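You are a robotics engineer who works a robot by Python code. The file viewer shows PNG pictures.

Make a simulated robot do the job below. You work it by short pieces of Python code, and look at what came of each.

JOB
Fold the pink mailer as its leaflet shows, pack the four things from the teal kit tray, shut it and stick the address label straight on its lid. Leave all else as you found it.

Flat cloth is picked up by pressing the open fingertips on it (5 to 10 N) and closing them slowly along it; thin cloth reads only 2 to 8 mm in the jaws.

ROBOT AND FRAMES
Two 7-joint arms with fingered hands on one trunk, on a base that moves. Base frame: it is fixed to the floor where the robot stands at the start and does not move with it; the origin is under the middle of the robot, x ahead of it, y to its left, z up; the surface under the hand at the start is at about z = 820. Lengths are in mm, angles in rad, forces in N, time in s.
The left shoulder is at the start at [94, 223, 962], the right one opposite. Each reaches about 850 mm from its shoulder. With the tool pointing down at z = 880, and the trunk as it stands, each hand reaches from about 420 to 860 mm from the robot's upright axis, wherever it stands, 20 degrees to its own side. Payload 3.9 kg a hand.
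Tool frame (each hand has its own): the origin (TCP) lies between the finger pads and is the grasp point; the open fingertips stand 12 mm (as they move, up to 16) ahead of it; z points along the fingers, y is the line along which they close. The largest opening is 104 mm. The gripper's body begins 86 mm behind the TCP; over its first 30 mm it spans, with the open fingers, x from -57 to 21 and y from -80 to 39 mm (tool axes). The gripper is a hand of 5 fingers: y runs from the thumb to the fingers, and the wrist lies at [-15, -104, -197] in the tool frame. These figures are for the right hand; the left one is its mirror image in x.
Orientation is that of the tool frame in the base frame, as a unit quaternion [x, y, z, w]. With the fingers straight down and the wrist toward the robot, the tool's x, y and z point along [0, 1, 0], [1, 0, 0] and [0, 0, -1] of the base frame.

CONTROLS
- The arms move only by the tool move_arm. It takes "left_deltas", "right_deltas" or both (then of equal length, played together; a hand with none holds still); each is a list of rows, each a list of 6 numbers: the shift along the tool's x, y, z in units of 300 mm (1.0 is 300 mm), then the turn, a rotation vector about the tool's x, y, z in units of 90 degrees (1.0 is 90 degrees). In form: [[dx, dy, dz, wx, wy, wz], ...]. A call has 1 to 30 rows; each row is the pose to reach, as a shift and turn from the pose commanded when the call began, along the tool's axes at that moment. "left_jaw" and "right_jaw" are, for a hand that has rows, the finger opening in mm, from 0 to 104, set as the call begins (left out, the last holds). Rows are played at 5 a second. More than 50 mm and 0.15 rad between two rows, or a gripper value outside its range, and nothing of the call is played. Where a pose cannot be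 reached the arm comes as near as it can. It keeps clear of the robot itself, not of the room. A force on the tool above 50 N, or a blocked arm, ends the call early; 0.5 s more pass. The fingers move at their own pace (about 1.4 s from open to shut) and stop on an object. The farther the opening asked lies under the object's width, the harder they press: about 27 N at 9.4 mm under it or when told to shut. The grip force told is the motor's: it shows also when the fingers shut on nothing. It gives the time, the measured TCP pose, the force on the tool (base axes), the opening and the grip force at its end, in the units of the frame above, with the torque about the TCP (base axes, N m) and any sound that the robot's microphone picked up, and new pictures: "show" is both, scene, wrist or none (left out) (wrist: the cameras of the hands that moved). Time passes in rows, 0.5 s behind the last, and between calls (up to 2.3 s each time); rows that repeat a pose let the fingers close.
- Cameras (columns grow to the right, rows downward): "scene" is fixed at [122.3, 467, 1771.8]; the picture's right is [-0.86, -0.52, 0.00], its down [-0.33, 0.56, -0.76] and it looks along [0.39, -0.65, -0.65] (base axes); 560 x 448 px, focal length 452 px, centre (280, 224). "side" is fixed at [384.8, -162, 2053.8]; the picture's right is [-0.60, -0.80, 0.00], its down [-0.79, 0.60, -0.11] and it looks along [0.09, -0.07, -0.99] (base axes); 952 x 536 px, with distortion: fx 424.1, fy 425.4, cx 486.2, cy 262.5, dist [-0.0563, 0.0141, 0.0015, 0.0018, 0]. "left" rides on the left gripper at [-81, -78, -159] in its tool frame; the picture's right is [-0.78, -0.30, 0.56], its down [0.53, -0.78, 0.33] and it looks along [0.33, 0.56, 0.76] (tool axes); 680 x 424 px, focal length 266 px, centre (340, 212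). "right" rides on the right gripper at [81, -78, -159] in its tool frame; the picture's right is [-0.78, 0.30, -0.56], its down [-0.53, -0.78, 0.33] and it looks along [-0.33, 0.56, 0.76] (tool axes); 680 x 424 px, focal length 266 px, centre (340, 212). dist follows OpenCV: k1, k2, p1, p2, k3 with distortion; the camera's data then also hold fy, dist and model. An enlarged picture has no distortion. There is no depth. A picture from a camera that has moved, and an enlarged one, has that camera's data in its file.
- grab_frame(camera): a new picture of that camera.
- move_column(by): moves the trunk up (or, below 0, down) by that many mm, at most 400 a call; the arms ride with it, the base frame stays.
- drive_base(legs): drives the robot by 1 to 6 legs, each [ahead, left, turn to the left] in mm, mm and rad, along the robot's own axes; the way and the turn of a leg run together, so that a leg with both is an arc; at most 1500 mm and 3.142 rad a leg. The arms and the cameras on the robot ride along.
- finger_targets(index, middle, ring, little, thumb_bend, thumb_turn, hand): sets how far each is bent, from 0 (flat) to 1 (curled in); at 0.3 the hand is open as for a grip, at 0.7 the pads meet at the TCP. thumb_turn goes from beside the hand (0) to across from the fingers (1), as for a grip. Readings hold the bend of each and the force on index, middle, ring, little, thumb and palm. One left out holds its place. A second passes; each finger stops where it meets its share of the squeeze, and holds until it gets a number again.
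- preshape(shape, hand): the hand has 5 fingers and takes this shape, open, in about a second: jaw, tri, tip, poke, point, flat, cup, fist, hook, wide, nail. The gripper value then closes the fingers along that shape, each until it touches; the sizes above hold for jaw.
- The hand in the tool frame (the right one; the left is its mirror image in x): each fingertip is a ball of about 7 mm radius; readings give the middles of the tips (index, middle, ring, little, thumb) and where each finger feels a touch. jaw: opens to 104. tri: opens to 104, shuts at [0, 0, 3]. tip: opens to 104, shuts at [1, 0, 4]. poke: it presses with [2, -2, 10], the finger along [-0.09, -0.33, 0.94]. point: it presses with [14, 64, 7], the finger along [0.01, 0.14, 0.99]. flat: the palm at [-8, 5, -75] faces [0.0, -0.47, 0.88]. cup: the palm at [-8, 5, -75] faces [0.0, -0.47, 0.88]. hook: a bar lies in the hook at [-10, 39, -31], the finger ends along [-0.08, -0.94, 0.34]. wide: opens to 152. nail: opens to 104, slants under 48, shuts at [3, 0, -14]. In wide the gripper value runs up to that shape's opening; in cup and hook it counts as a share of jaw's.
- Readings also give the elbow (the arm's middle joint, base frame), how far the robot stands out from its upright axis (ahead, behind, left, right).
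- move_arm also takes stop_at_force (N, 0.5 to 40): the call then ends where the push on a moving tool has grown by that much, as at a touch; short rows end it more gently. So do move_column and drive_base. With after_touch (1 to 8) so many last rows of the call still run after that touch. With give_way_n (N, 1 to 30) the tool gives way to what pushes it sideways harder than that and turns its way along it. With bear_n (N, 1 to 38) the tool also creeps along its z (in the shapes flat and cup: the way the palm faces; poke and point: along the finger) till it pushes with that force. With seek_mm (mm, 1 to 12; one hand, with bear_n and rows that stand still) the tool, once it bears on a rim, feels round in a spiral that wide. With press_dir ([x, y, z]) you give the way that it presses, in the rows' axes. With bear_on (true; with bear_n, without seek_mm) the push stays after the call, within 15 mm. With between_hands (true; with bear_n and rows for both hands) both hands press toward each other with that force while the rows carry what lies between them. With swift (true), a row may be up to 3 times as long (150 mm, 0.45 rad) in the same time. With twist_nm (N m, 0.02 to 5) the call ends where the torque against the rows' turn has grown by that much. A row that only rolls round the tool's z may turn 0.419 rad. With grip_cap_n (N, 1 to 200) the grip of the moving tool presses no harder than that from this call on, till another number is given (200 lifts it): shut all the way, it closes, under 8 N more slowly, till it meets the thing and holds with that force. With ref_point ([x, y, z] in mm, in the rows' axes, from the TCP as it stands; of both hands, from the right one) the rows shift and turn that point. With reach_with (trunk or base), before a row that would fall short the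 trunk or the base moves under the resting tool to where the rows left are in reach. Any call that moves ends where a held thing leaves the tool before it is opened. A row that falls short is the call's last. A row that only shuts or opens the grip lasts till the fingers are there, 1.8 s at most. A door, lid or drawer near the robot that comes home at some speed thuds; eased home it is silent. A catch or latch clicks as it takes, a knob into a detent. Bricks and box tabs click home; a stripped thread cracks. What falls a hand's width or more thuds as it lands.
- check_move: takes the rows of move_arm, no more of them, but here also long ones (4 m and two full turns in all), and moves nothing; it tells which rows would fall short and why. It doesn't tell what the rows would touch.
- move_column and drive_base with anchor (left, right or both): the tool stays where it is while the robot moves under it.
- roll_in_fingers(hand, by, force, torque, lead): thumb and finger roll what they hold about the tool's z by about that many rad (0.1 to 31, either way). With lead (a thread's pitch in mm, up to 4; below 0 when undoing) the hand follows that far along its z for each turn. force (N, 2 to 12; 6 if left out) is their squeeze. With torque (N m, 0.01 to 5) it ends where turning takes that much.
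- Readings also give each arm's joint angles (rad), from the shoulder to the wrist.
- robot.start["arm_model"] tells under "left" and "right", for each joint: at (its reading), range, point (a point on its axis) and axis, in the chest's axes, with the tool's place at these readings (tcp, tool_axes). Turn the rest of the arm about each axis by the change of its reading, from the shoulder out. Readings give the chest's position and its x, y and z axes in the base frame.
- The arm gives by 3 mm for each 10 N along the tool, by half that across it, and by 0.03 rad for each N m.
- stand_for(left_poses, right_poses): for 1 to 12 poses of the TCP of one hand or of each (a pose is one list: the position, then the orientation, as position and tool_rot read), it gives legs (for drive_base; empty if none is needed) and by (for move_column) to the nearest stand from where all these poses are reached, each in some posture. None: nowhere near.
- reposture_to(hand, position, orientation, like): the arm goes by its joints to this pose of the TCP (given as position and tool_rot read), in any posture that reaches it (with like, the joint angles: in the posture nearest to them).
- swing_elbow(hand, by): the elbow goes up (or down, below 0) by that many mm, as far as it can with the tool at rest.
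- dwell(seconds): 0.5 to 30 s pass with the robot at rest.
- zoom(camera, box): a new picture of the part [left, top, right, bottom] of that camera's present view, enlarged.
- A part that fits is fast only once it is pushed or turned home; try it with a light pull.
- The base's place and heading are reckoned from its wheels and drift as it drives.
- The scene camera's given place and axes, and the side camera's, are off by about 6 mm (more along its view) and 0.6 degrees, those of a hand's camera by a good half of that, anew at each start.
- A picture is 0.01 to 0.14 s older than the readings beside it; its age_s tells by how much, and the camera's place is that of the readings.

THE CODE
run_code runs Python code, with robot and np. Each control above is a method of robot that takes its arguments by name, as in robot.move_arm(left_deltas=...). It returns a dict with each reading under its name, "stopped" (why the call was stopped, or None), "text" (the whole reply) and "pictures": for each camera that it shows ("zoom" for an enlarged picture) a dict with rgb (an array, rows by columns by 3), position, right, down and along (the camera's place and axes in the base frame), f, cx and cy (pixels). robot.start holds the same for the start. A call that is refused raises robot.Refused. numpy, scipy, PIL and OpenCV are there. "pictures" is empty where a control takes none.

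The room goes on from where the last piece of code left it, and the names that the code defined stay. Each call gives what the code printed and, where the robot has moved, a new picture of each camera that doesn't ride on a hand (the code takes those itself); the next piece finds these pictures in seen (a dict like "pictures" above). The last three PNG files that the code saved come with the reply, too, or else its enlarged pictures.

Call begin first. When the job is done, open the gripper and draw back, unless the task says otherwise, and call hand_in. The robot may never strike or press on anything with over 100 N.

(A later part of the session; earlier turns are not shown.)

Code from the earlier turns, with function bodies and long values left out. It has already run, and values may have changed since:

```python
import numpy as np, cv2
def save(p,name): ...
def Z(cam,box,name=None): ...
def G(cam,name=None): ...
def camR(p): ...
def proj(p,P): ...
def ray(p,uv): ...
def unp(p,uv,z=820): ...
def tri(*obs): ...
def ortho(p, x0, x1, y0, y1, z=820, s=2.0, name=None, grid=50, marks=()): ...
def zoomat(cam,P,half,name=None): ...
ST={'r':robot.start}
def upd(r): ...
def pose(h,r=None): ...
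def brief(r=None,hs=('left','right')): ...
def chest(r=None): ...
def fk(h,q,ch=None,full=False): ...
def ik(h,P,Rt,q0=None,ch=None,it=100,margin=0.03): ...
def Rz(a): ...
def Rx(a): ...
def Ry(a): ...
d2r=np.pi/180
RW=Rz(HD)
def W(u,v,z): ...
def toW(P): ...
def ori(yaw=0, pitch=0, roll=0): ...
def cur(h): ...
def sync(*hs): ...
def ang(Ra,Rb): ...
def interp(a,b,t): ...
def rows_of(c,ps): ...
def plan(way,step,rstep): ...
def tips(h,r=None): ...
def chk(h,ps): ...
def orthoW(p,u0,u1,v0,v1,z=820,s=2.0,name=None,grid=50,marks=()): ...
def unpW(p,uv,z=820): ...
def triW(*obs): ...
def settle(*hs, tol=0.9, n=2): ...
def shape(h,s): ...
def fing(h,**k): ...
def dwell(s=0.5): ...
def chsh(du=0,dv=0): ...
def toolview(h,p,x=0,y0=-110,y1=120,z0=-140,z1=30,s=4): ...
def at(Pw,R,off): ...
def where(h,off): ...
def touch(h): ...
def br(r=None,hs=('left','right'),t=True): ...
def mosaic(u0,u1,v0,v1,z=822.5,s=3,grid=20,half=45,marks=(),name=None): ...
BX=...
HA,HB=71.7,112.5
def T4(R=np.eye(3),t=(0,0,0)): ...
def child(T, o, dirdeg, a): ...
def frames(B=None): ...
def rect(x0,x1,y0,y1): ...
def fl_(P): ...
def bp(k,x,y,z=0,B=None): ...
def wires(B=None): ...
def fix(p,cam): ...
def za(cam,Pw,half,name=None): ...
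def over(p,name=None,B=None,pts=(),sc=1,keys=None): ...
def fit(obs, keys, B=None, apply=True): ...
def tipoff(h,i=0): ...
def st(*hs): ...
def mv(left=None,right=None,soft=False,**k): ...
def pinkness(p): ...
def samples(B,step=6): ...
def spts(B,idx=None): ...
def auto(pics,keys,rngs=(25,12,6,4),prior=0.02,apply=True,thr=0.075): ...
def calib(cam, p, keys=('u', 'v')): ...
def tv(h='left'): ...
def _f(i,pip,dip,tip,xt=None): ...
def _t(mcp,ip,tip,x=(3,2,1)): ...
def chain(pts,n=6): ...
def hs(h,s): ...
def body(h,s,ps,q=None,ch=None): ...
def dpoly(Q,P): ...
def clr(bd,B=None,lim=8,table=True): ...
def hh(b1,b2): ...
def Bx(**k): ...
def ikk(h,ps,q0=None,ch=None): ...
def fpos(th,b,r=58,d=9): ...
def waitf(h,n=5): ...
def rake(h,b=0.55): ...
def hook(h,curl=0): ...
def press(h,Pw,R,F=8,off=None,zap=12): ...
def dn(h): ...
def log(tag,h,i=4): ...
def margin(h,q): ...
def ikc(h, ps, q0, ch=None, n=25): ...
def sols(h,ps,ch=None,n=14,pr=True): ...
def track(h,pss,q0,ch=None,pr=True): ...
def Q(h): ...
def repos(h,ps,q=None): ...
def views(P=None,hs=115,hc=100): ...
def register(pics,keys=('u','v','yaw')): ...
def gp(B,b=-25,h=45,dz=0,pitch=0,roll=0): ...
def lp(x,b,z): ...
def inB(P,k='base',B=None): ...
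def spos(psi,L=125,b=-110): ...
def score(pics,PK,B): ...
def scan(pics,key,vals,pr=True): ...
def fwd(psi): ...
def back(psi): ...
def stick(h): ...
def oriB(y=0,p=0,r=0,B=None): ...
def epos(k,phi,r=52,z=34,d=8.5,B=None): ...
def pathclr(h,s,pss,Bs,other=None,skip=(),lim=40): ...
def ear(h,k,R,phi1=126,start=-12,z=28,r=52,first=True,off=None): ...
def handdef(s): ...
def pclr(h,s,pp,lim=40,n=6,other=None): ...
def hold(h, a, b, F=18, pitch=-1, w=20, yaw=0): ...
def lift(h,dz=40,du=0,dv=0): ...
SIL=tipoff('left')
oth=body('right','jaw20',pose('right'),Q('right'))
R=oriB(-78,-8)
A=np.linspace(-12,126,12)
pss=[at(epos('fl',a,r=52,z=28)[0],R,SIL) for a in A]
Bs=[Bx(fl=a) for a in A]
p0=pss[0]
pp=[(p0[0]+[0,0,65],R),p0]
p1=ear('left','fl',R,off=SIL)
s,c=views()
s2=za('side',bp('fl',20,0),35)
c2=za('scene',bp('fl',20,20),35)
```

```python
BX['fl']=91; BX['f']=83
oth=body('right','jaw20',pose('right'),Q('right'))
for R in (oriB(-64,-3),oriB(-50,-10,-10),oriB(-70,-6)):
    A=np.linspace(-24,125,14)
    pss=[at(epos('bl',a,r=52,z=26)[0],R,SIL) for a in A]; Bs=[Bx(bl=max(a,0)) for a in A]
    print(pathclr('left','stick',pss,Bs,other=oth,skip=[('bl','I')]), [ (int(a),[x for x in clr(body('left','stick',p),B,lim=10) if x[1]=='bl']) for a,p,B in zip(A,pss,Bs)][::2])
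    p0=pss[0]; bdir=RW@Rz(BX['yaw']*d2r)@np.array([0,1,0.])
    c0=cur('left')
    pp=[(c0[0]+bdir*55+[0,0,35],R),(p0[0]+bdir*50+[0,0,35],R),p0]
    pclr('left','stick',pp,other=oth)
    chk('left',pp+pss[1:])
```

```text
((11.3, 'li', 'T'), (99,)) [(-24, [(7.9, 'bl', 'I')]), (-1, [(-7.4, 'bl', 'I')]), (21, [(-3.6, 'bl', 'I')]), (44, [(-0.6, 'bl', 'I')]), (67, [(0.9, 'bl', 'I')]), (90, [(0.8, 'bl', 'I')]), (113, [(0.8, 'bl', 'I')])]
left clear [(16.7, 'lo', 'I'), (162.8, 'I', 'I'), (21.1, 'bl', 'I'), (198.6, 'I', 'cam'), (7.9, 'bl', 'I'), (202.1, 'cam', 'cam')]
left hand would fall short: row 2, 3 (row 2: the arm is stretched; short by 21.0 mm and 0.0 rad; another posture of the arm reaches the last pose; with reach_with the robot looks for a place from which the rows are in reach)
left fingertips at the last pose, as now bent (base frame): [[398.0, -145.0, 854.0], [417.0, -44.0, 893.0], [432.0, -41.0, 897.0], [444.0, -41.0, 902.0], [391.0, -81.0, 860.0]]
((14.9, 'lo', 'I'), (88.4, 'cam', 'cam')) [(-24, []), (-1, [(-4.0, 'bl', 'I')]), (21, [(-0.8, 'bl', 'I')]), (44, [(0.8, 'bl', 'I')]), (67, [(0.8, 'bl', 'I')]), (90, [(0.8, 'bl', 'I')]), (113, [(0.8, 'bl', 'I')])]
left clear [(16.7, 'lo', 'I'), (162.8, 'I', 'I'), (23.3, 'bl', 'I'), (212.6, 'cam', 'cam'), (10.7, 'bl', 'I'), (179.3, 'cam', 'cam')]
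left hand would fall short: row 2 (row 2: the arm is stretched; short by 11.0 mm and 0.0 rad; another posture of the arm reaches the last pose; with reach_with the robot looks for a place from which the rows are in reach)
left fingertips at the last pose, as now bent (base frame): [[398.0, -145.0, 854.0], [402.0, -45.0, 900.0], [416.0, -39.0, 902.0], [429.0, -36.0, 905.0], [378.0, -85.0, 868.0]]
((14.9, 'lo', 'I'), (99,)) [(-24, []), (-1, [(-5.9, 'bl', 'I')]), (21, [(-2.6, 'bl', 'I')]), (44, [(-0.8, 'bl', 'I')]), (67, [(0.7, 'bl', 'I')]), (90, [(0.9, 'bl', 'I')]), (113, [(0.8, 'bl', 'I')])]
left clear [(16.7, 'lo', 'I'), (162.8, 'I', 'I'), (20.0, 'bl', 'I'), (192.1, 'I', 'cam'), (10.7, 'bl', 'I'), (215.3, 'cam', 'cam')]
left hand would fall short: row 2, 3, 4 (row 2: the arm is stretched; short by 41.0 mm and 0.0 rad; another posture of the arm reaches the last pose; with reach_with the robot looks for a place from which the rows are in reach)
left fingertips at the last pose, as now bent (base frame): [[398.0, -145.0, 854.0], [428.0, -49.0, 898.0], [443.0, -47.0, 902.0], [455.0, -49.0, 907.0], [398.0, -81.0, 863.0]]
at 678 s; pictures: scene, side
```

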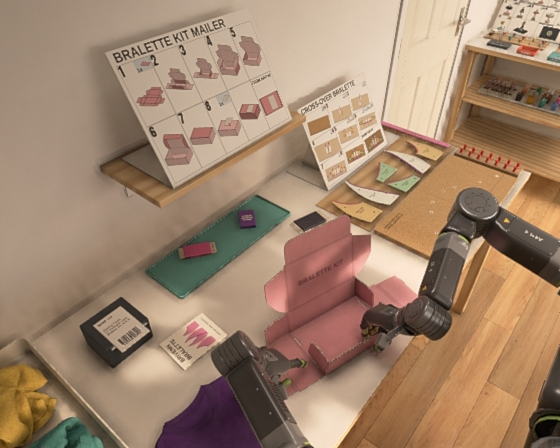

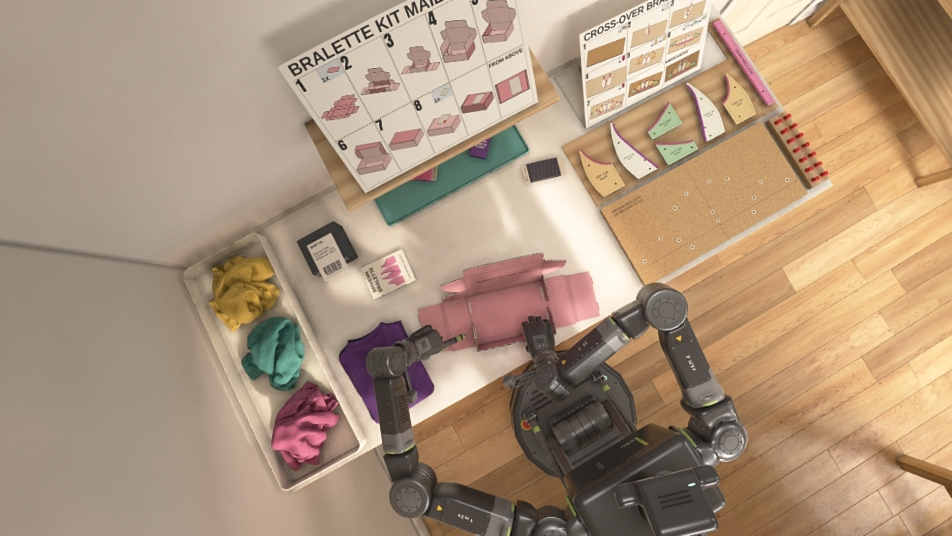

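```python
for R,o in ((oriB(-48,-10,-10),32),(oriB(-46,-8,-14),35),(oriB(-50,-8,-14),30)):
    A=np.linspace(-24,125,14)
    pss=[at(epos('bl',a,r=52,z=26)[0],R,SIL) for a in A]; Bs=[Bx(bl=max(a,0)) for a in A]
    print(pathclr('left','stick',pss,Bs,other=oth,skip=[('bl','I')]), [ (int(a),[x for x in clr(body('left','stick',p),B,lim=10) if x[1]=='bl']) for a,p,B in zip(A,pss,Bs)][::2])
    p0=pss[0]
    pp=[(c0[0]+bdir*55+[0,0,35],R),(p0[0]+bdir*o+[0,0,25],R),p0]
    pclr('left','stick',pp,other=oth,n=12)
    r=robot.check_move(left_deltas=rows_of(cur('left'),pp+pss[1:])); print(r['text'][:200].split('\n')[0])
```

```text
((14.2, 'fl', 'T'), (83.1, 'cam', 'cam')) [(-24, [(10.0, 'bl', 'I')]), (-1, [(-4.3, 'bl', 'I')]), (21, [(-1.1, 'bl', 'I')]), (44, [(0.8, 'bl', 'I')]), (67, [(0.8, 'bl', 'I')]), (90, [(0.8, 'bl', 'I')]), (113, [(0.8, 'bl', 'I')])]
left clear [(16.7, 'lo', 'I'), (162.8, 'I', 'I'), (9.7, 'bl', 'I'), (202.9, 'cam', 'cam'), (10.0, 'bl', 'I'), (173.8, 'cam', 'cam')]
every row is in reach
((13.2, 'fl', 'T'), (89.8, 'cam', 'cam')) [(-24, []), (-1, [(-3.9, 'bl', 'I')]), (21, [(0.0, 'bl', 'I')]), (44, [(0.8, 'bl', 'I')]), (67, [(0.8, 'bl', 'I')]), (90, [(0.8, 'bl', 'I')]), (113, [(0.8, 'bl', 'I')])]
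left clear [(16.7, 'lo', 'I'), (162.8, 'I', 'I'), (12.6, 'bl', 'I'), (213.2, 'cam', 'cam'), (10.2, 'bl', 'I'), (180.6, 'cam', 'cam')]
every row is in reach
((14.9, 'lo', 'I'), (99,)) [(-24, []), (-1, [(-3.0, 'bl', 'I')]), (21, [(0.7, 'bl', 'I')]), (44, [(0.8, 'bl', 'I')]), (67, [(0.8, 'bl', 'I')]), (90, [(0.8, 'bl', 'I')]), (113, [(0.8, 'bl', 'I')])]
left clear [(16.7, 'lo', 'I'), (162.8, 'I', 'I'), (8.0, 'bl', 'I'), (219.1, 'cam', 'cam'), (11.8, 'bl', 'I'), (191.9, 'cam', 'cam')]
left hand would fall short: row 2 (row 2: joint 4 at its end (1 is at the shoulder); short by 13.0 mm and 0.0 rad; another posture of the arm reaches the last pose; with reach_with the robot looks for
at 678 s; pictures: scene, side
```

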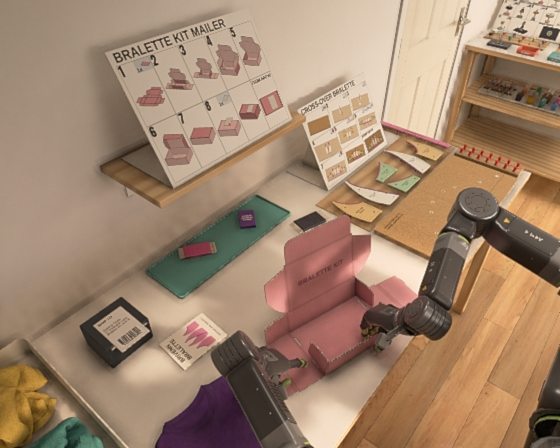

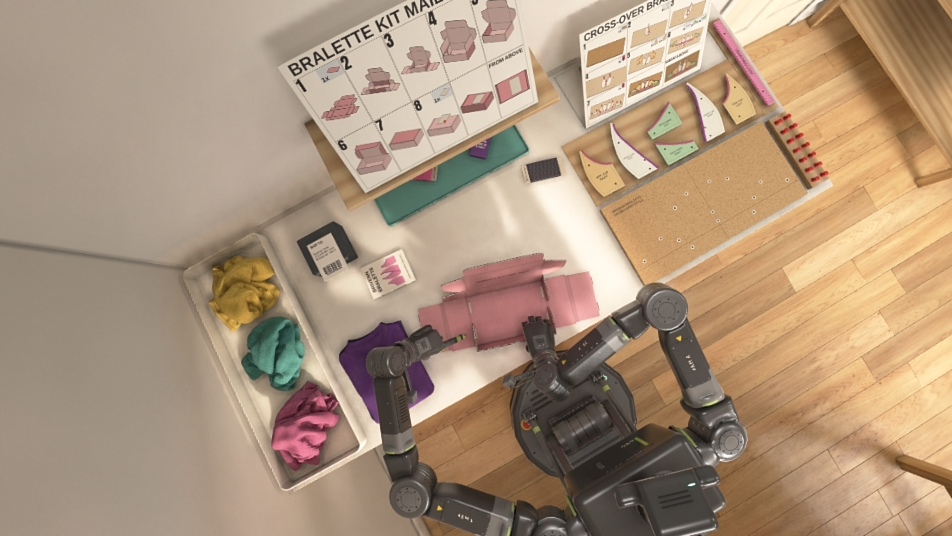

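```python
R=oriB(-46,-8,-14); o=35
p0=at(epos('bl',-24,r=52,z=26)[0],R,SIL)
pp=[(c0[0]+bdir*55+[0,0,35],R),(p0[0]+bdir*o+[0,0,25],R)]
mv(left=pp,step=25); st('left'); mv(left=p0,step=10)
print(Q('left').round(2), toW(ST['r']['left_elbow']))
s2=za('side',bp('bl',20,0),55); c2=za('scene',bp('bl',20,-20),55)
over(s2,'a.png'); over(c2,'b.png')
```

```text
L [479.8  74.8 852.4] F [-0.1 -0.1 -0.5] w 50.4 ff [0.1, 0.1, 0.0, 0.1, 0.0, 0.0] err [-0.6 -0.8 -1.7] 
L [470.   40.6 829.7] F [-0.4  0.1  0.5] w 50.4 ff [0.0, 0.0, 0.1, 0.0, 0.0, 0.0] err [-0.2 -1.5  0.6] 
[ 1.6  0.5 -1.4  0.6  2.  -1.5 -0.9] [ 190.6  151.2 1030.6]
at 683 s; pictures: scene, side, a.png, b.png
```

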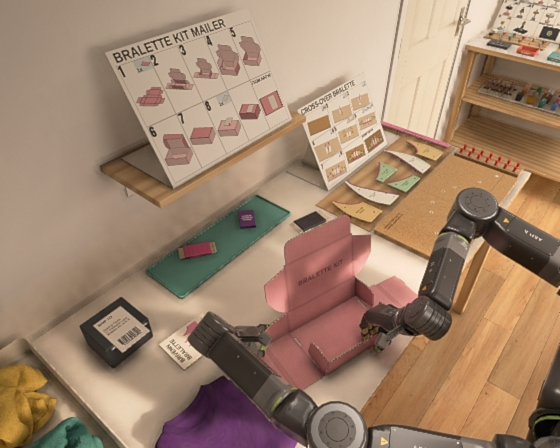

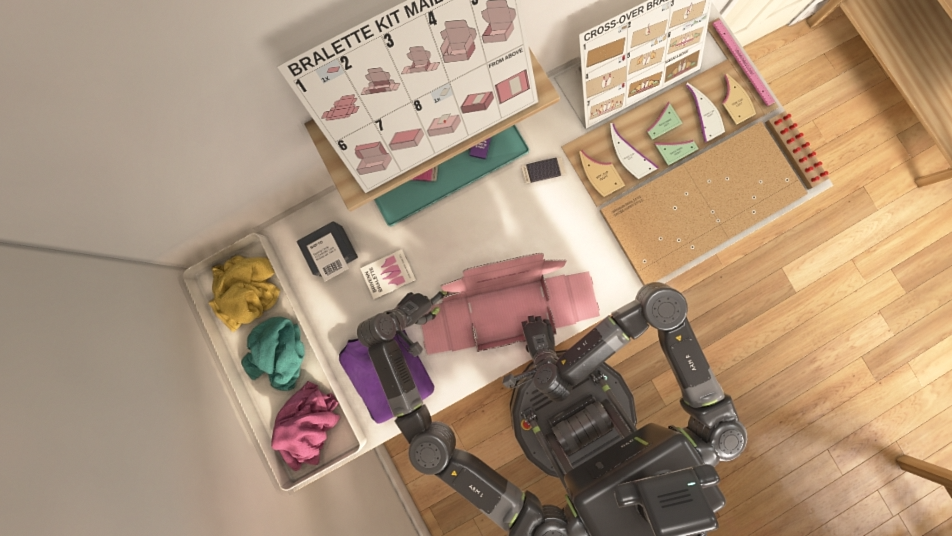

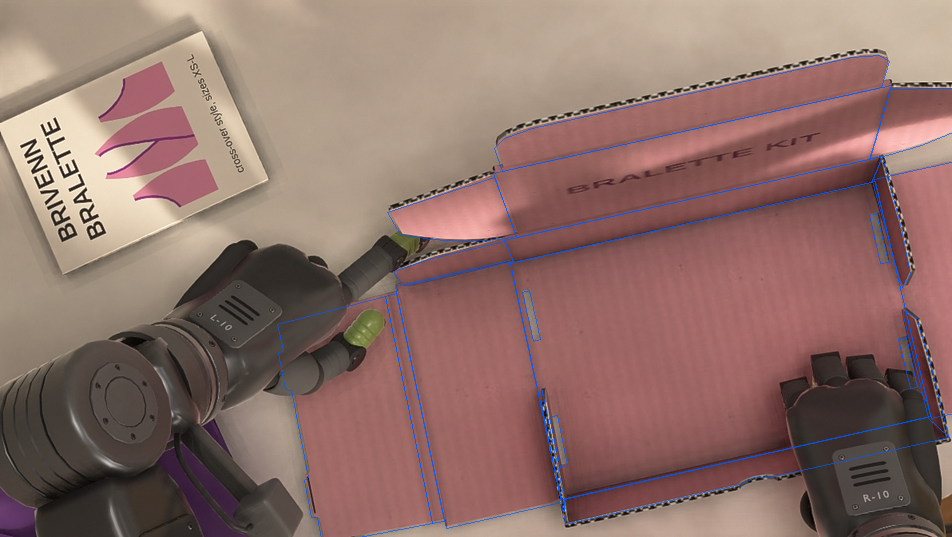

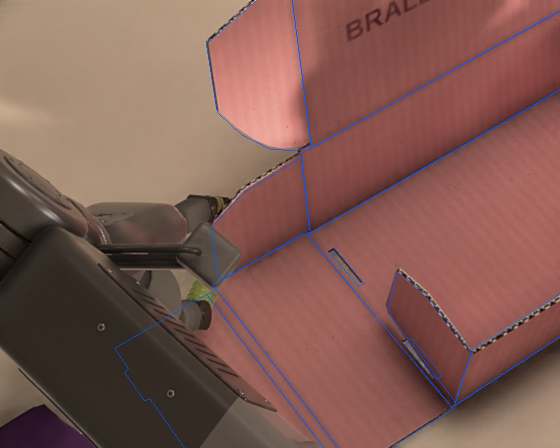

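```python
p1=ear('left','bl',R,phi1=125,start=-24,z=26,first=False,off=SIL)
BX['bl']=90
s,c=views()
s2=za('side',bp('base',0,0),50)
over(p1,'c.png',B=Bx(bl=125)); over(s2,'a.png'); over(c,'b.png')
```

```text
50.5 [449.2 -39.6 857.4] F [ 1.8  1.2 -0.9] [1.3, 0.0, 0.0, 0.0, 0.1, 0.1] | other [-0.1 -1.  18.6] [('I', [-19.0, 99.3, -26.4])]
125 [415.9 -92.9 857.7] F [-1.4  0.5  0.4] [0.6, 0.0, 0.1, 0.0, 0.1, 0.1] | other [-0.3 -0.5 16.9] [('I', [-18.1, 104.1, -24.8])]
at 691 s; pictures: scene, side, c.png, a.png, b.png
```

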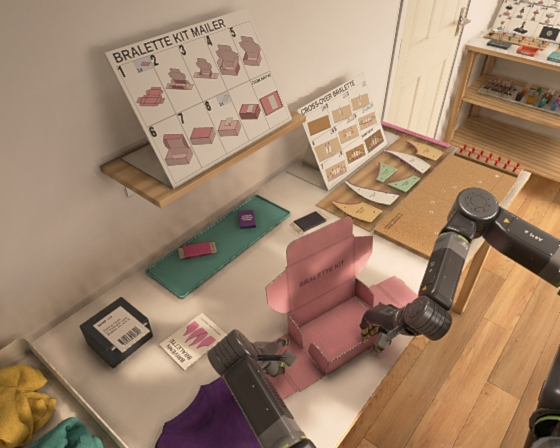

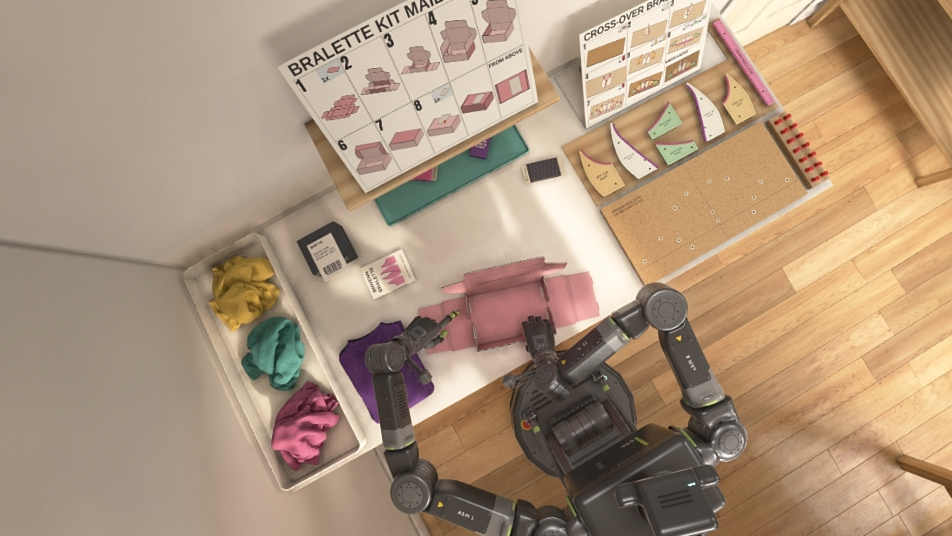

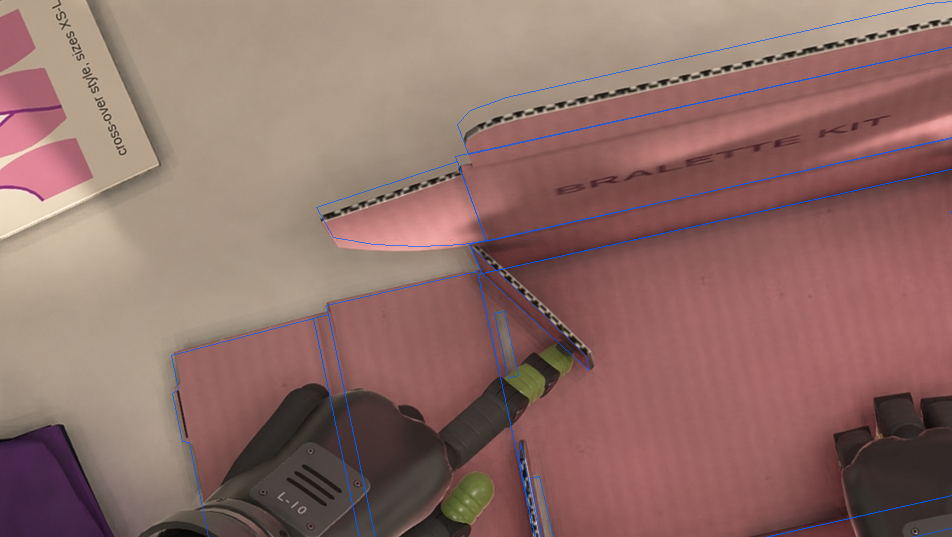

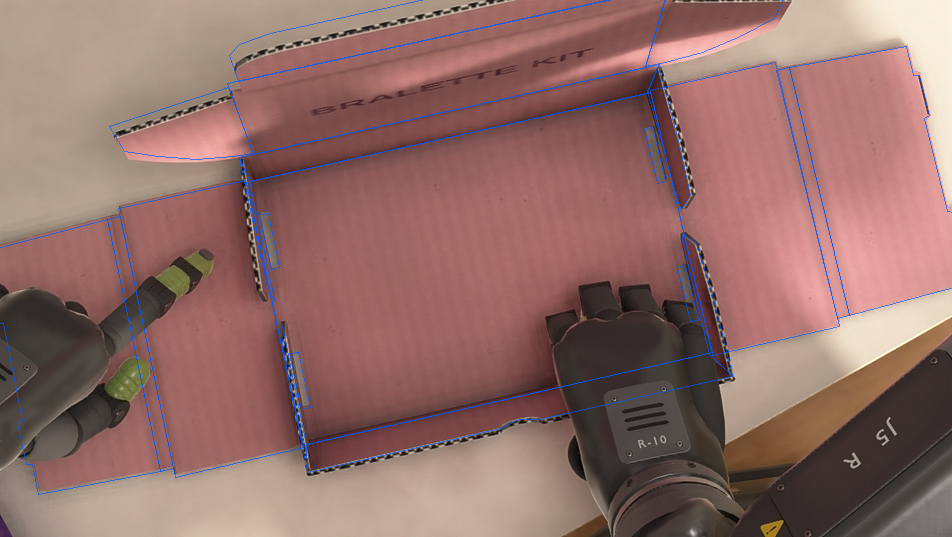

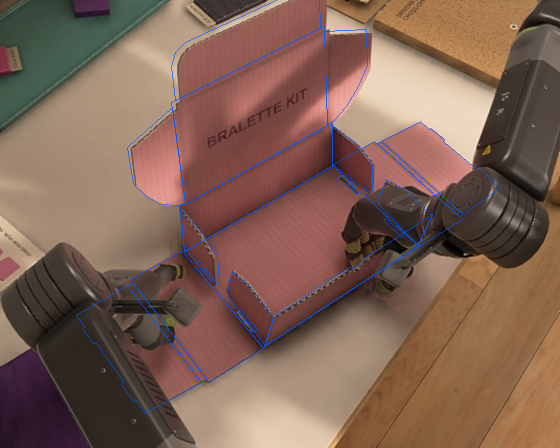

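```python
BX['bl']=88
auto([s,c],['u','v','yaw','b','lid','lo','ro'],rngs=(6,4))
src='''
def sp(side,x,z,a=0,B=None):
    # x inward from the side crease, z over the base
    g=1 if side=='l' else -1
    return bp('base',a,g*(HB-x),z,B)
def tiltB(t,B=None):
    B=dict(B or BX); P0=bp('base',HA,0,0,B); B['tilt']=-t; d=P0-bp('base',HA,0,0,B)
    B['u']+=d[0]; B['v']+=d[1]; B['z']+=d[2]; return B
def sideB(side,o,s,i,B=None):
    B=dict(B or BX); B[side+'o']=o; B[side+'s']=s; B[side+'i']=i; return B
def ipt(side,o,s,i,d=45,a=0,n=8,B=None):
    B=sideB(side,o,s,i,B); g=1 if side=='l' else -1
    return bp(side+'i',d,-g*a,-n,B),B
def xz(side,P,B=None):
    F=frames(B)['base']; q=(np.asarray(P)-F[:3,3])@F[:3,:3]; g=1 if side=='l' else -1
    return np.stack([HB-g*q[...,1],q[...,2],q[...,0]],-1)
'''
open('h17.py','w').write(src); exec(src)
print(xz('r',ipt('r',90,45,45,a=-20)[0]), xz('l',ipt('l',90,45,45,a=-20)[0]))
FM=np.array([-10.6,106,-21.])
R=oriB(90,20)
pss=[at(sp('r',-160,12,-35),R,FM)]+[at(ipt('r',o,min(o,37)*.4,min(o,37)*.35,a=-25)[0],R,FM) for o in (10,30,50,70,90)]
q=sols('right',pss[0])
pss2=[at(sp('r',x,z,-5),oriB(90,p),(0,w/2+7,3)) for x,z,p,w in ((-75,93,38,65),(0,120,38,65),(52,78,35,62),(48,41,0,43),(15,35,0,10))]
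t=track('right',pss+pss2,Q('right'))
```

```text
fit {'u': 362.2, 'v': -167.8, 'yaw': -17.1, 'b': 82.5, 'lid': -1.1, 'lo': 2.2, 'ro': -1.9} med res 0.45 [273, 173]
[ 49.9  82.9 -20. ] [ 49.9  82.9 -20. ]
   -0.03  1.06  0.17  1.95  1.96 -1.20 -1.13 m 0.56 elbow [-118.8 -723.9  895.9]
    0.70  1.55 -0.95  1.95 -0.63  0.78  1.62 m 0.56 elbow [ -86.9 -763.2 1040.1]
   -0.40  1.75  0.02  1.95 -0.31  0.69  1.35 m 0.56 elbow [ -60.8 -758.5 1091.1]
    0.66  1.55 -0.90  1.95  2.51 -0.78 -1.53 m 0.35 elbow [ -87.1 -763.2 1039.9]
   -0.53  2.21 -0.23  1.95 -2.55 -0.76 -2.56 m 0.31 elbow [  29.1 -701.  1189.5]
    1.80  1.55 -2.06  1.95  2.55 -0.76 -1.55 m 0.32 elbow [ -84.8 -763.2 1045.7]
    1.39  1.47 -1.59  1.97  2.45 -0.71 -1.39 m 0.42 elbow [ -58.1 -759.8 1034.7]
    1.25  1.46 -1.27  2.04  2.31 -0.77 -1.13 m 0.47 elbow [ -56.1 -759.3 1032.2]
    1.16  1.37 -1.05  2.08  2.16 -0.81 -0.88 m 0.43 elbow [ -33.2 -753.4 1016.5]
    1.13  1.23 -0.93  2.09  1.98 -0.86 -0.66 m 0.42 elbow [   0.4 -739.8  992.5]
    1.14  1.08 -0.90  2.09  1.81 -0.89 -0.49 m 0.43 elbow [  37.3 -718.   968.8]
    0.67  1.07 -0.46  1.95  2.16 -0.86 -0.98 m 0.57 elbow [ -12.  -718.8  917. ]
    0.90  0.88 -0.61  1.96  1.90 -0.83 -0.68 m 0.56 elbow [  48.3 -682.7  903.3]
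    0.96  0.75 -0.76  1.90  1.71 -0.79 -0.61 m 0.62 elbow [  78.6 -650.7  889.2]
    1.44  0.61 -1.15  1.78  1.50 -1.22 -0.19 m 0.74 elbow [ 161.7 -608.5  980.6]
    1.45  0.67 -1.18  1.81  1.52 -1.19 -0.21 m 0.70 elbow [ 152.  -624.2  984.3]
at 691 s; pictures: none, as the robot has not moved
```

```python
lift('right',95)
br(hs=['right'])
R=oriB(90,20)
pp=[(W(240,-330,1000),oriB(35,0)), at(sp('r',-175,120,-35),R,FM)]
pclr('right','jaw20',pp)
chk('right',pp)
mv(right=pp)
shape('right','flat'); waitf('right'); fing('right',thumb_bend=0); waitf('right')
print(ST['r']['right_fingertips'], Q('right').round(2), toW(ST['r']['right_elbow']))
lift('left',110,dv=20)
shape('left','jaw'); 
Rl=oriB(0,3); Pp=bp('f',45,-45)
pp=[(W(*(Pp+[0,0,85])),Rl)]
pclr('left','jaw60',pp); chk('left',pp)
```

```text
R [ 284.1 -186.5  930.2] F [ 0.1 -0.1 -0.1] w 20.7 ff [0.0, 0.0, 0.1, 0.0, 0.0, 0.1] err [ 1.3 -1.6  0.1] 
right clear [(30.8, 'f', 'T'), (99,)]
every row is in reach
right fingertips at the last pose, as now bent (base frame): [[140.0, -522.0, 885.0], [155.0, -529.0, 885.0], [169.0, -536.0, 889.0], [182.0, -545.0, 901.0], [131.0, -555.0, 874.0]]
R [ 207.1 -519.6  887.1] F [ 0.1 -0.6 -0.4] w 20.7 ff [0.0, 0.0, 0.0, 0.0, 0.1, 0.0] err [ 0.2 -2.   1.6] 
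[[11.0, 92.6, -21.5], [-11.2, 105.9, -19.4], [-32.6, 95.1, -20.0], [-55.9, 74.5, -36.8], [108.1, -43.2, -87.7]] [ 1.6  1.7 -1.5  2.   2.5 -1.  -1.2] [-120.5 -765.4 1051.5]
left clear [(99,)]
every row is in reach
left fingertips at the last pose, as now bent (base frame): [[333.0, -169.0, 953.0], [340.0, -154.0, 952.0], [342.0, -137.0, 954.0], [347.0, -122.0, 972.0], [232.0, -117.0, 949.0]]
at 706 s; pictures: scene, side
```

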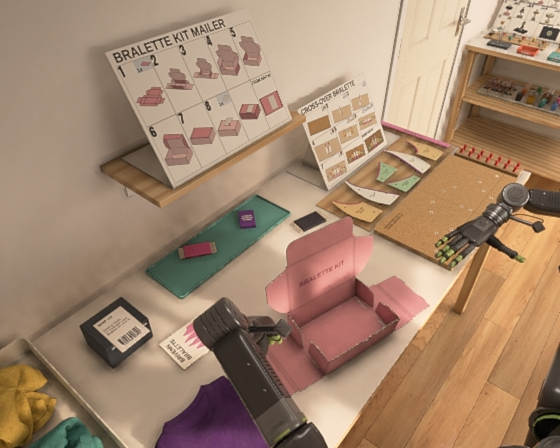

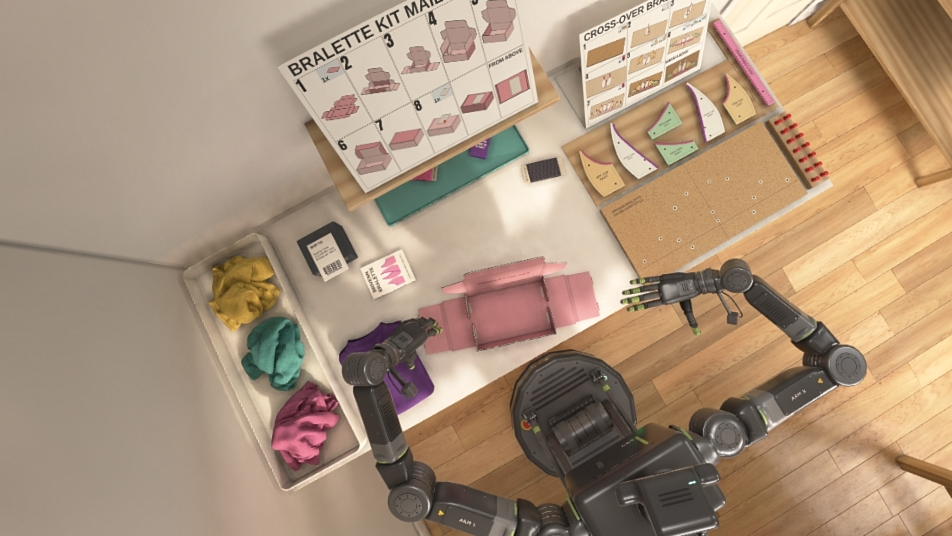

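```python
s,c=views(); auto([s,c],['u','v','yaw','f','b','lid','lo','ro'],rngs=(8,5,4))
Rl=oriB(0,3); Pp=bp('f',42,-45)
mv(left=[(W(*(Pp+[0,0,70])),Rl)],lj=36,hold=2); st('left')
mv(left=(W(*Pp),Rl),step=12); st('left')
print(tips('left'), Q('left').round(2), toW(ST['r']['left_elbow']))
s2=za('side',bp('base',-20,0),60); over(s2,'a.png'); over(G('left'),'b.png',sc=1.5)
```

```text
fit {'u': 362.2, 'v': -167.8, 'yaw': -17.1, 'f': 83.0, 'b': 82.8, 'lid': -1.6, 'lo': 1.4, 'ro': -1.8} med res 0.43 [284, 189]
L [ 299.1 -100.3  933.1] F [0.2 0.5 0. ] w 35.3 ff [0.0, 0.0, 0.0, 0.0, 0.1, 0.1] err [-3.   1.9 -0.1] 
L [ 304.3 -103.   866.8] F [-0.5 -0.1  0.1] w 35.3 ff [0.0, 0.0, 0.0, 0.0, 0.0, 0.0] err [ 2.2 -0.8  3.6] 
[[ 323.2 -115.4  858.4]
 [ 328.5  -99.2  859.7]
 [ 332.9  -82.9  863.1]
 [ 339.8  -70.4  876. ]
 [ 275.9  -94.8  856.8]] [ 1.8  0.8 -1.6  2.2  0.9 -1.3  1.2] [ 125.5  242.8 1060.3]
at 716 s; pictures: scene, side, a.png, b.png
```

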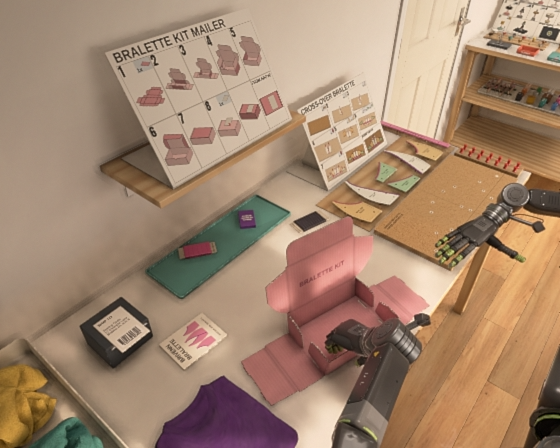

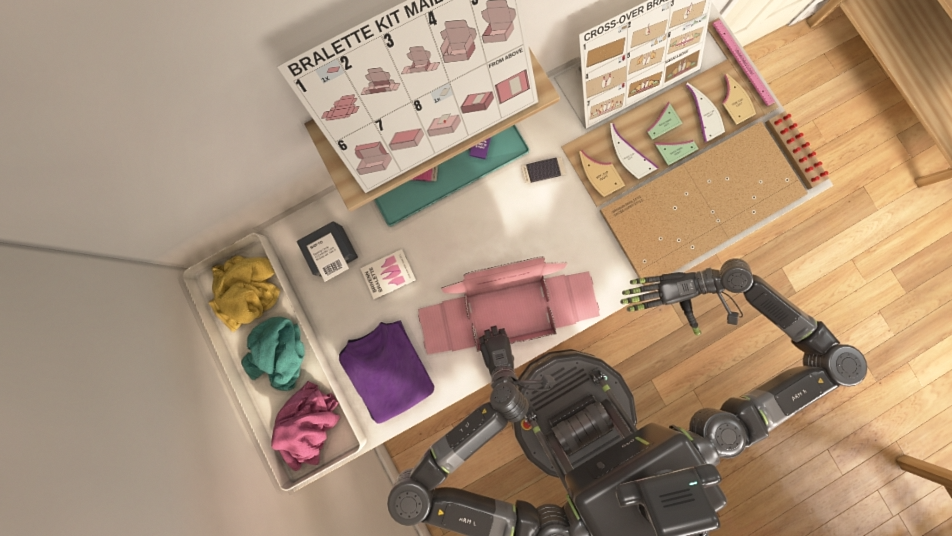

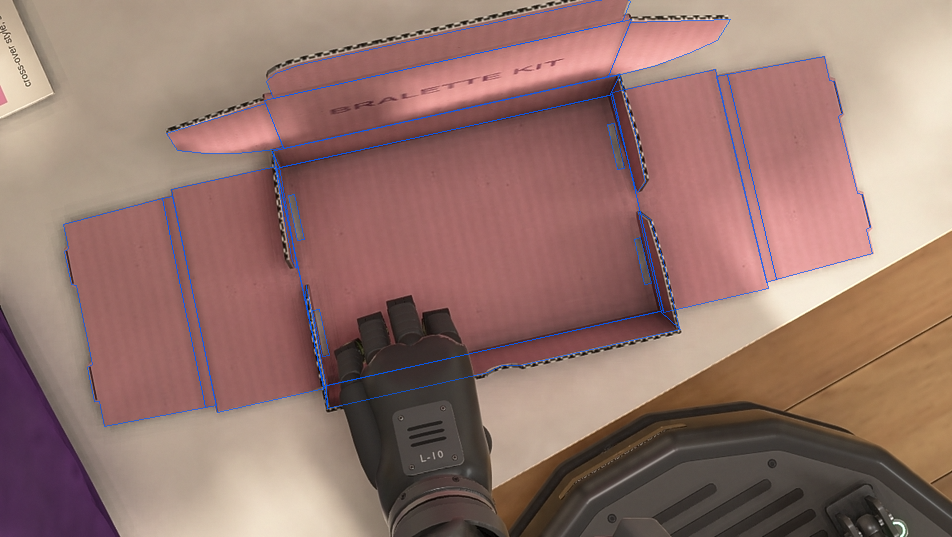

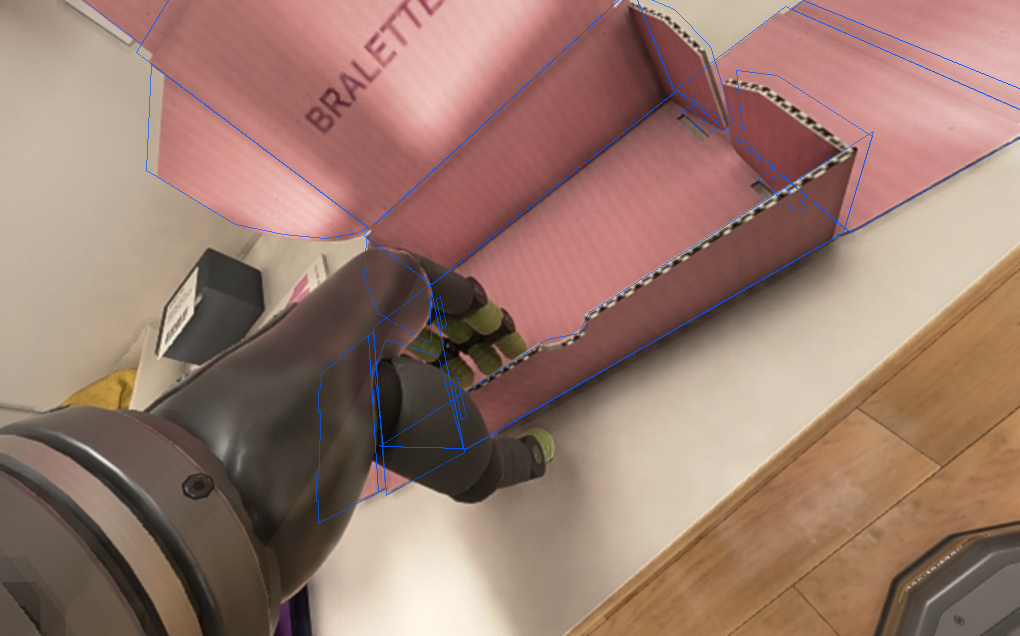

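```python
pl=G('left'); pr_=G('right')
print(toW(pl['position']), pl['f'], pl.get('dist'), pl.get('age_s'))
p,R_=pose('left'); print(toW(p+R_@np.array([-81,-78,-159.])))
B1=auto([pl],['u','v','yaw','z'],rngs=(12,8,4),apply=False)
B2=auto([pr_],['u','v','yaw'],rngs=(12,8,4),apply=False)
B3=auto([pl,pr_],['u','v','yaw'],rngs=(12,8,4),apply=False)
over(pl,'a.png',sc=1.5,B=B3); over(pr_,'b.png',sc=1.5,B=B3); over(pr_,'c.png',sc=1.5)
```

```text
[ 194.4 -154.4 1017. ] 266.1 None 0.055
[ 194.9 -154.6 1016.7]
fit {'u': 367.1, 'v': -165.9, 'yaw': -17.2, 'z': 815.7} med res 0.42 [81]
fit {'u': 357.1, 'v': -172.6, 'yaw': -17.6} med res 1.51 [207]
fit {'u': 359.3, 'v': -168.6, 'yaw': -17.4} med res 1.53 [48, 211]
at 716 s; pictures: a.png, b.png, c.png
```

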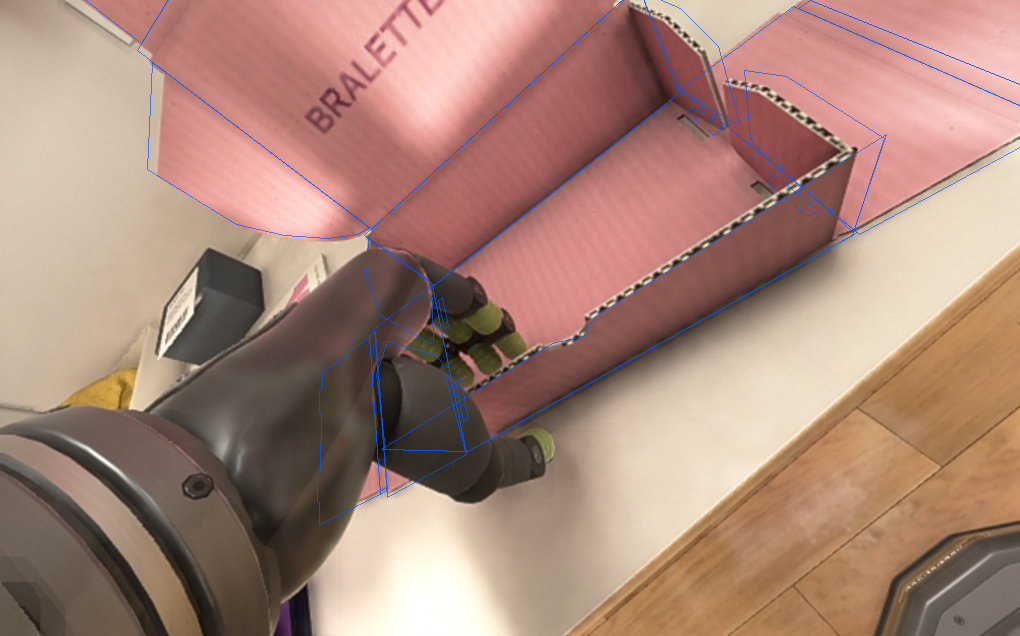

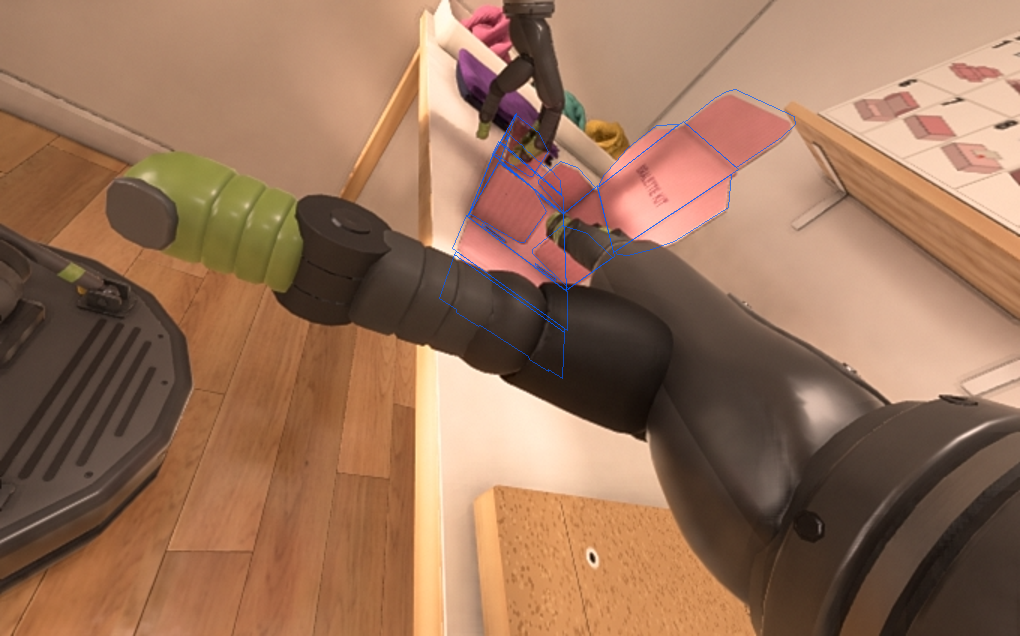

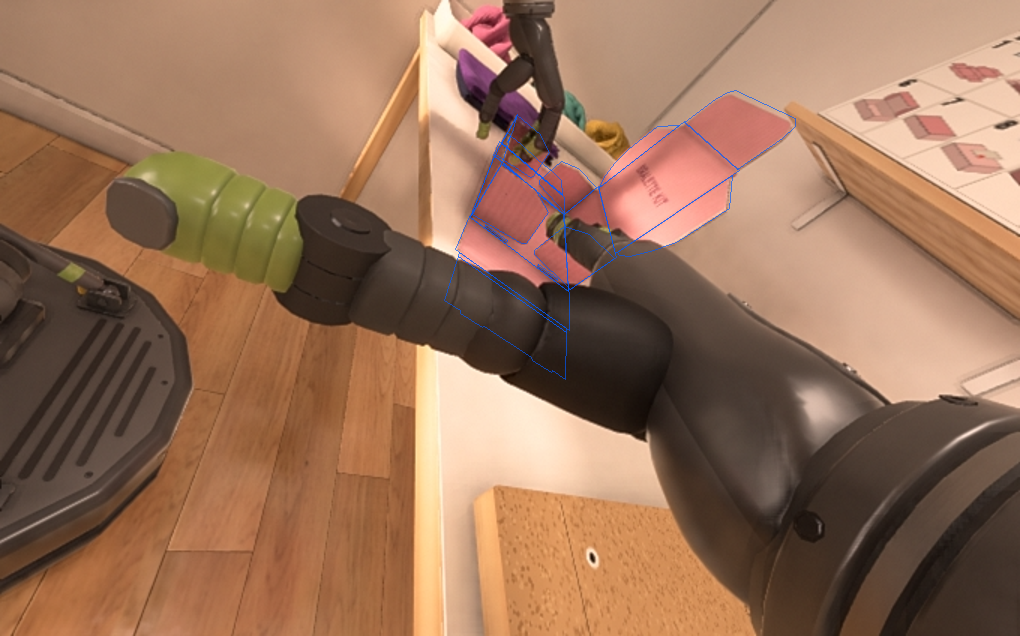

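```python
src='''
_G0=_G0 if '_G0' in globals() else G
def G(cam,name=None):
    p=dict(_G0(cam,name))
    if cam=='left': p['position']=np.array(p['position'])-7.5*np.array(p['along'])
    return p
'''
open('h18.py','w').write(src); exec(src)
sync('left'); mv(left=(W(*Pp),Rl),quiet=True,hold=4,lj=14,grip_cap_n=12)
br(hs=['left']); print(ST['r']['left_bend'])
fing('left',index=0.8,middle=0.8,thumb_bend=0.8); dwell(0.5)
br(hs=['left']); print(ST['r']['left_bend'],ST['r']['left_grip_force'])
s2=za('side',bp('base',-20,0),60); over(s2,'a.png'); over(G('left'),'b.png',sc=1.5)
```

```text
L [ 302.3 -102.6  864.7] F [ 0.4  0.1 -0. ] w 12.7 ff [0.0, 0.0, 0.1, 0.1, 0.0, 0.0] err [ 0.2 -0.4  1.5] 
[0.66, 0.66, 0.65, 0.64, 0.65, 1.0]
L [ 302.3 -102.8  864.6] F [ 0.2 -0.5  0. ] w 0.0 ff [5.2, 5.6, 0.0, 0.1, 10.6, 0.1] err [ 0.3 -0.6  1.4]  touch I:[-7.1  4.5  2.5]@[ 304.6 -110.9  862.3] M:[11.2  4.2  0.9]@[309.7 -93.3 863.9] T:[-1.9  1.  -0.7]@[ 302.7 -104.9  865.3]
[0.7, 0.7, 0.65, 0.64, 0.67, 1.0] 11.0
at 719 s; pictures: scene, side, a.png, b.png
```

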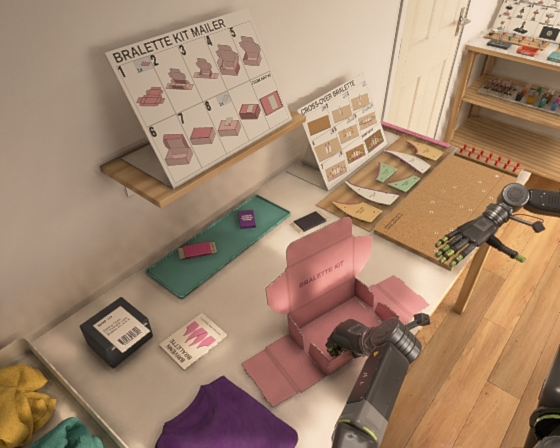

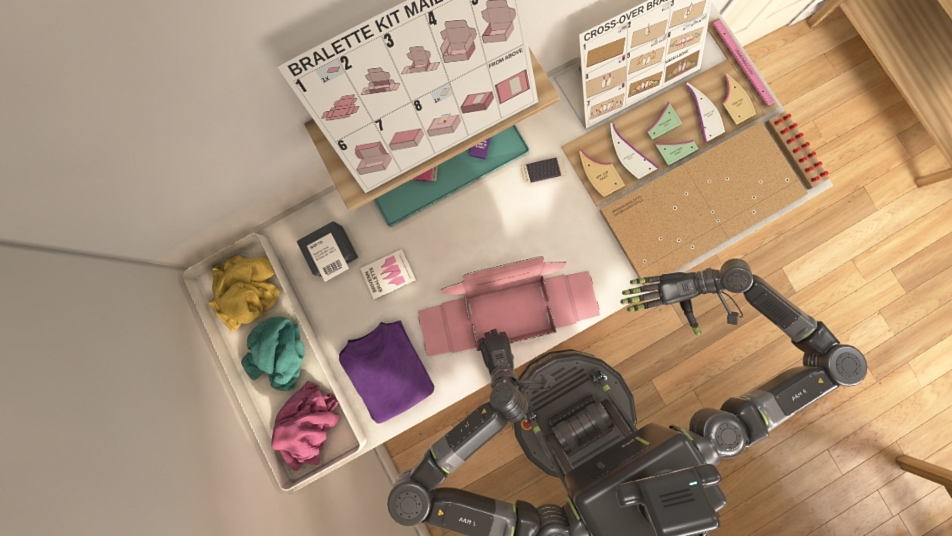

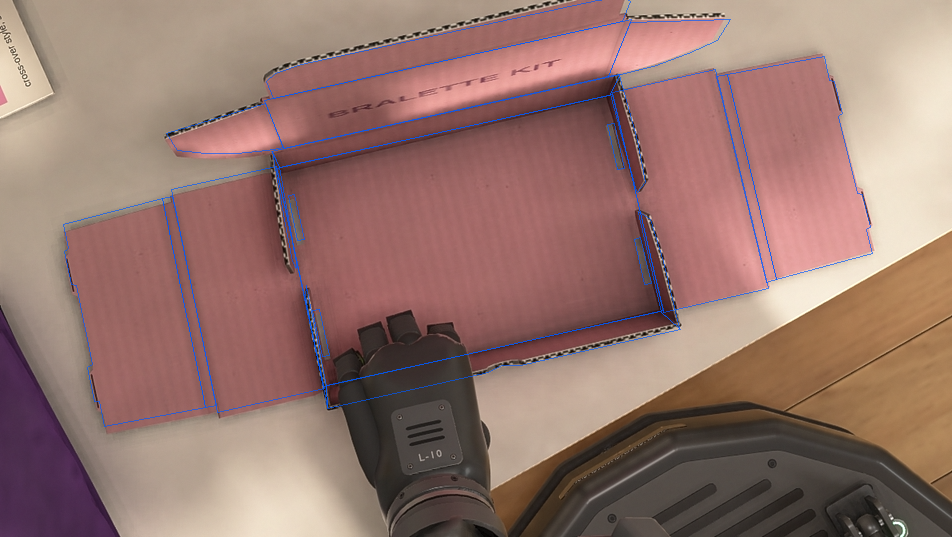

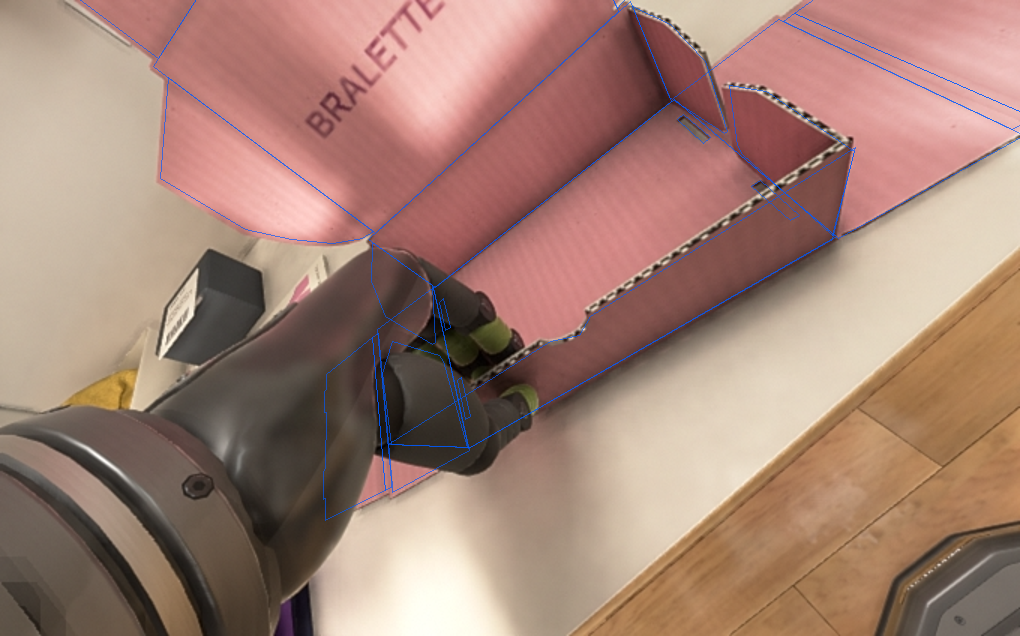

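```python
s,c=views(); auto([s,c,G('left')],['u','v','yaw','f','b'],rngs=(5,4))
src='''
def carry(h,B0,B1,p0):
    T=frames(B1)['base']@np.linalg.inv(frames(B0)['base'])
    return (W(*(T[:3,:3]@toW(p0[0])+T[:3,3])), RW@T[:3,:3]@RW.T@p0[1])
'''
open('h19.py','w').write(src); exec(src)
B0=dict(BX); PL0=cur('left')
mv(left=[carry('left',B0,tiltB(t,B0),PL0) for t in (3,6,9,12)],step=7,hold=1)
BT=tiltB(12,B0)
FM=np.array(ST['r']['right_fingertips'][1]); R=oriB(90,20)
p0=at(sp('r',-172,13,-38),R,FM)
print(clr(body('right','spread',p0,Q('right')),BT,lim=20))
mv(right=at(sp('r',-172,45,-38),R,FM),step=25); st('right')
print(tips('right'))
s,c=views(); over(s,'a.png',B=BT); over(c,'b.png',B=BT); over(G('right'),'c.png',B=BT,sc=1.5)
```

```text
fit {'u': 361.2, 'v': -167.2, 'yaw': -16.4, 'f': 86.2, 'b': 82.6} med res 0.52 [281, 218, 84]
L [ 314.3 -106.6  891.9] F [ 0.8 -0.1  0.1] w 0.0 ff [5.5, 4.5, 0.0, 0.1, 10.3, 0.0] err [ 0.9 -1.  -0.9]  touch I:[-7.4  3.7  1.3]@[ 315.4 -114.7  890.1] M:[10.9  3.9  0.7]@[321.2 -97.3 890.6] T:[-2.1  0.3 -0.1]@[ 314.  -108.7  892. ]
[(6.9, 'table', 'M'), (8.8, 'table', 'I'), (10.7, 'table', 'R'), (12.6, 'table', 'L'), (19.2, 'ri', 'M')]
R [ 211.5 -518.   811.8] F [0.5 0.4 0.5] w 166.7 ff [0.1, 0.0, 0.0, 0.0, 0.1, 0.0] err [ 4.  -2.7 -0.3] 
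[[ 219.5 -430.3  866.5]
 [ 244.9 -426.9  866.5]
 [ 262.1 -441.1  866.1]
 [ 276.7 -471.7  871.6]
 [  84.5 -552.1  879.7]]
at 723 s; pictures: scene, side, a.png, b.png, c.png
```

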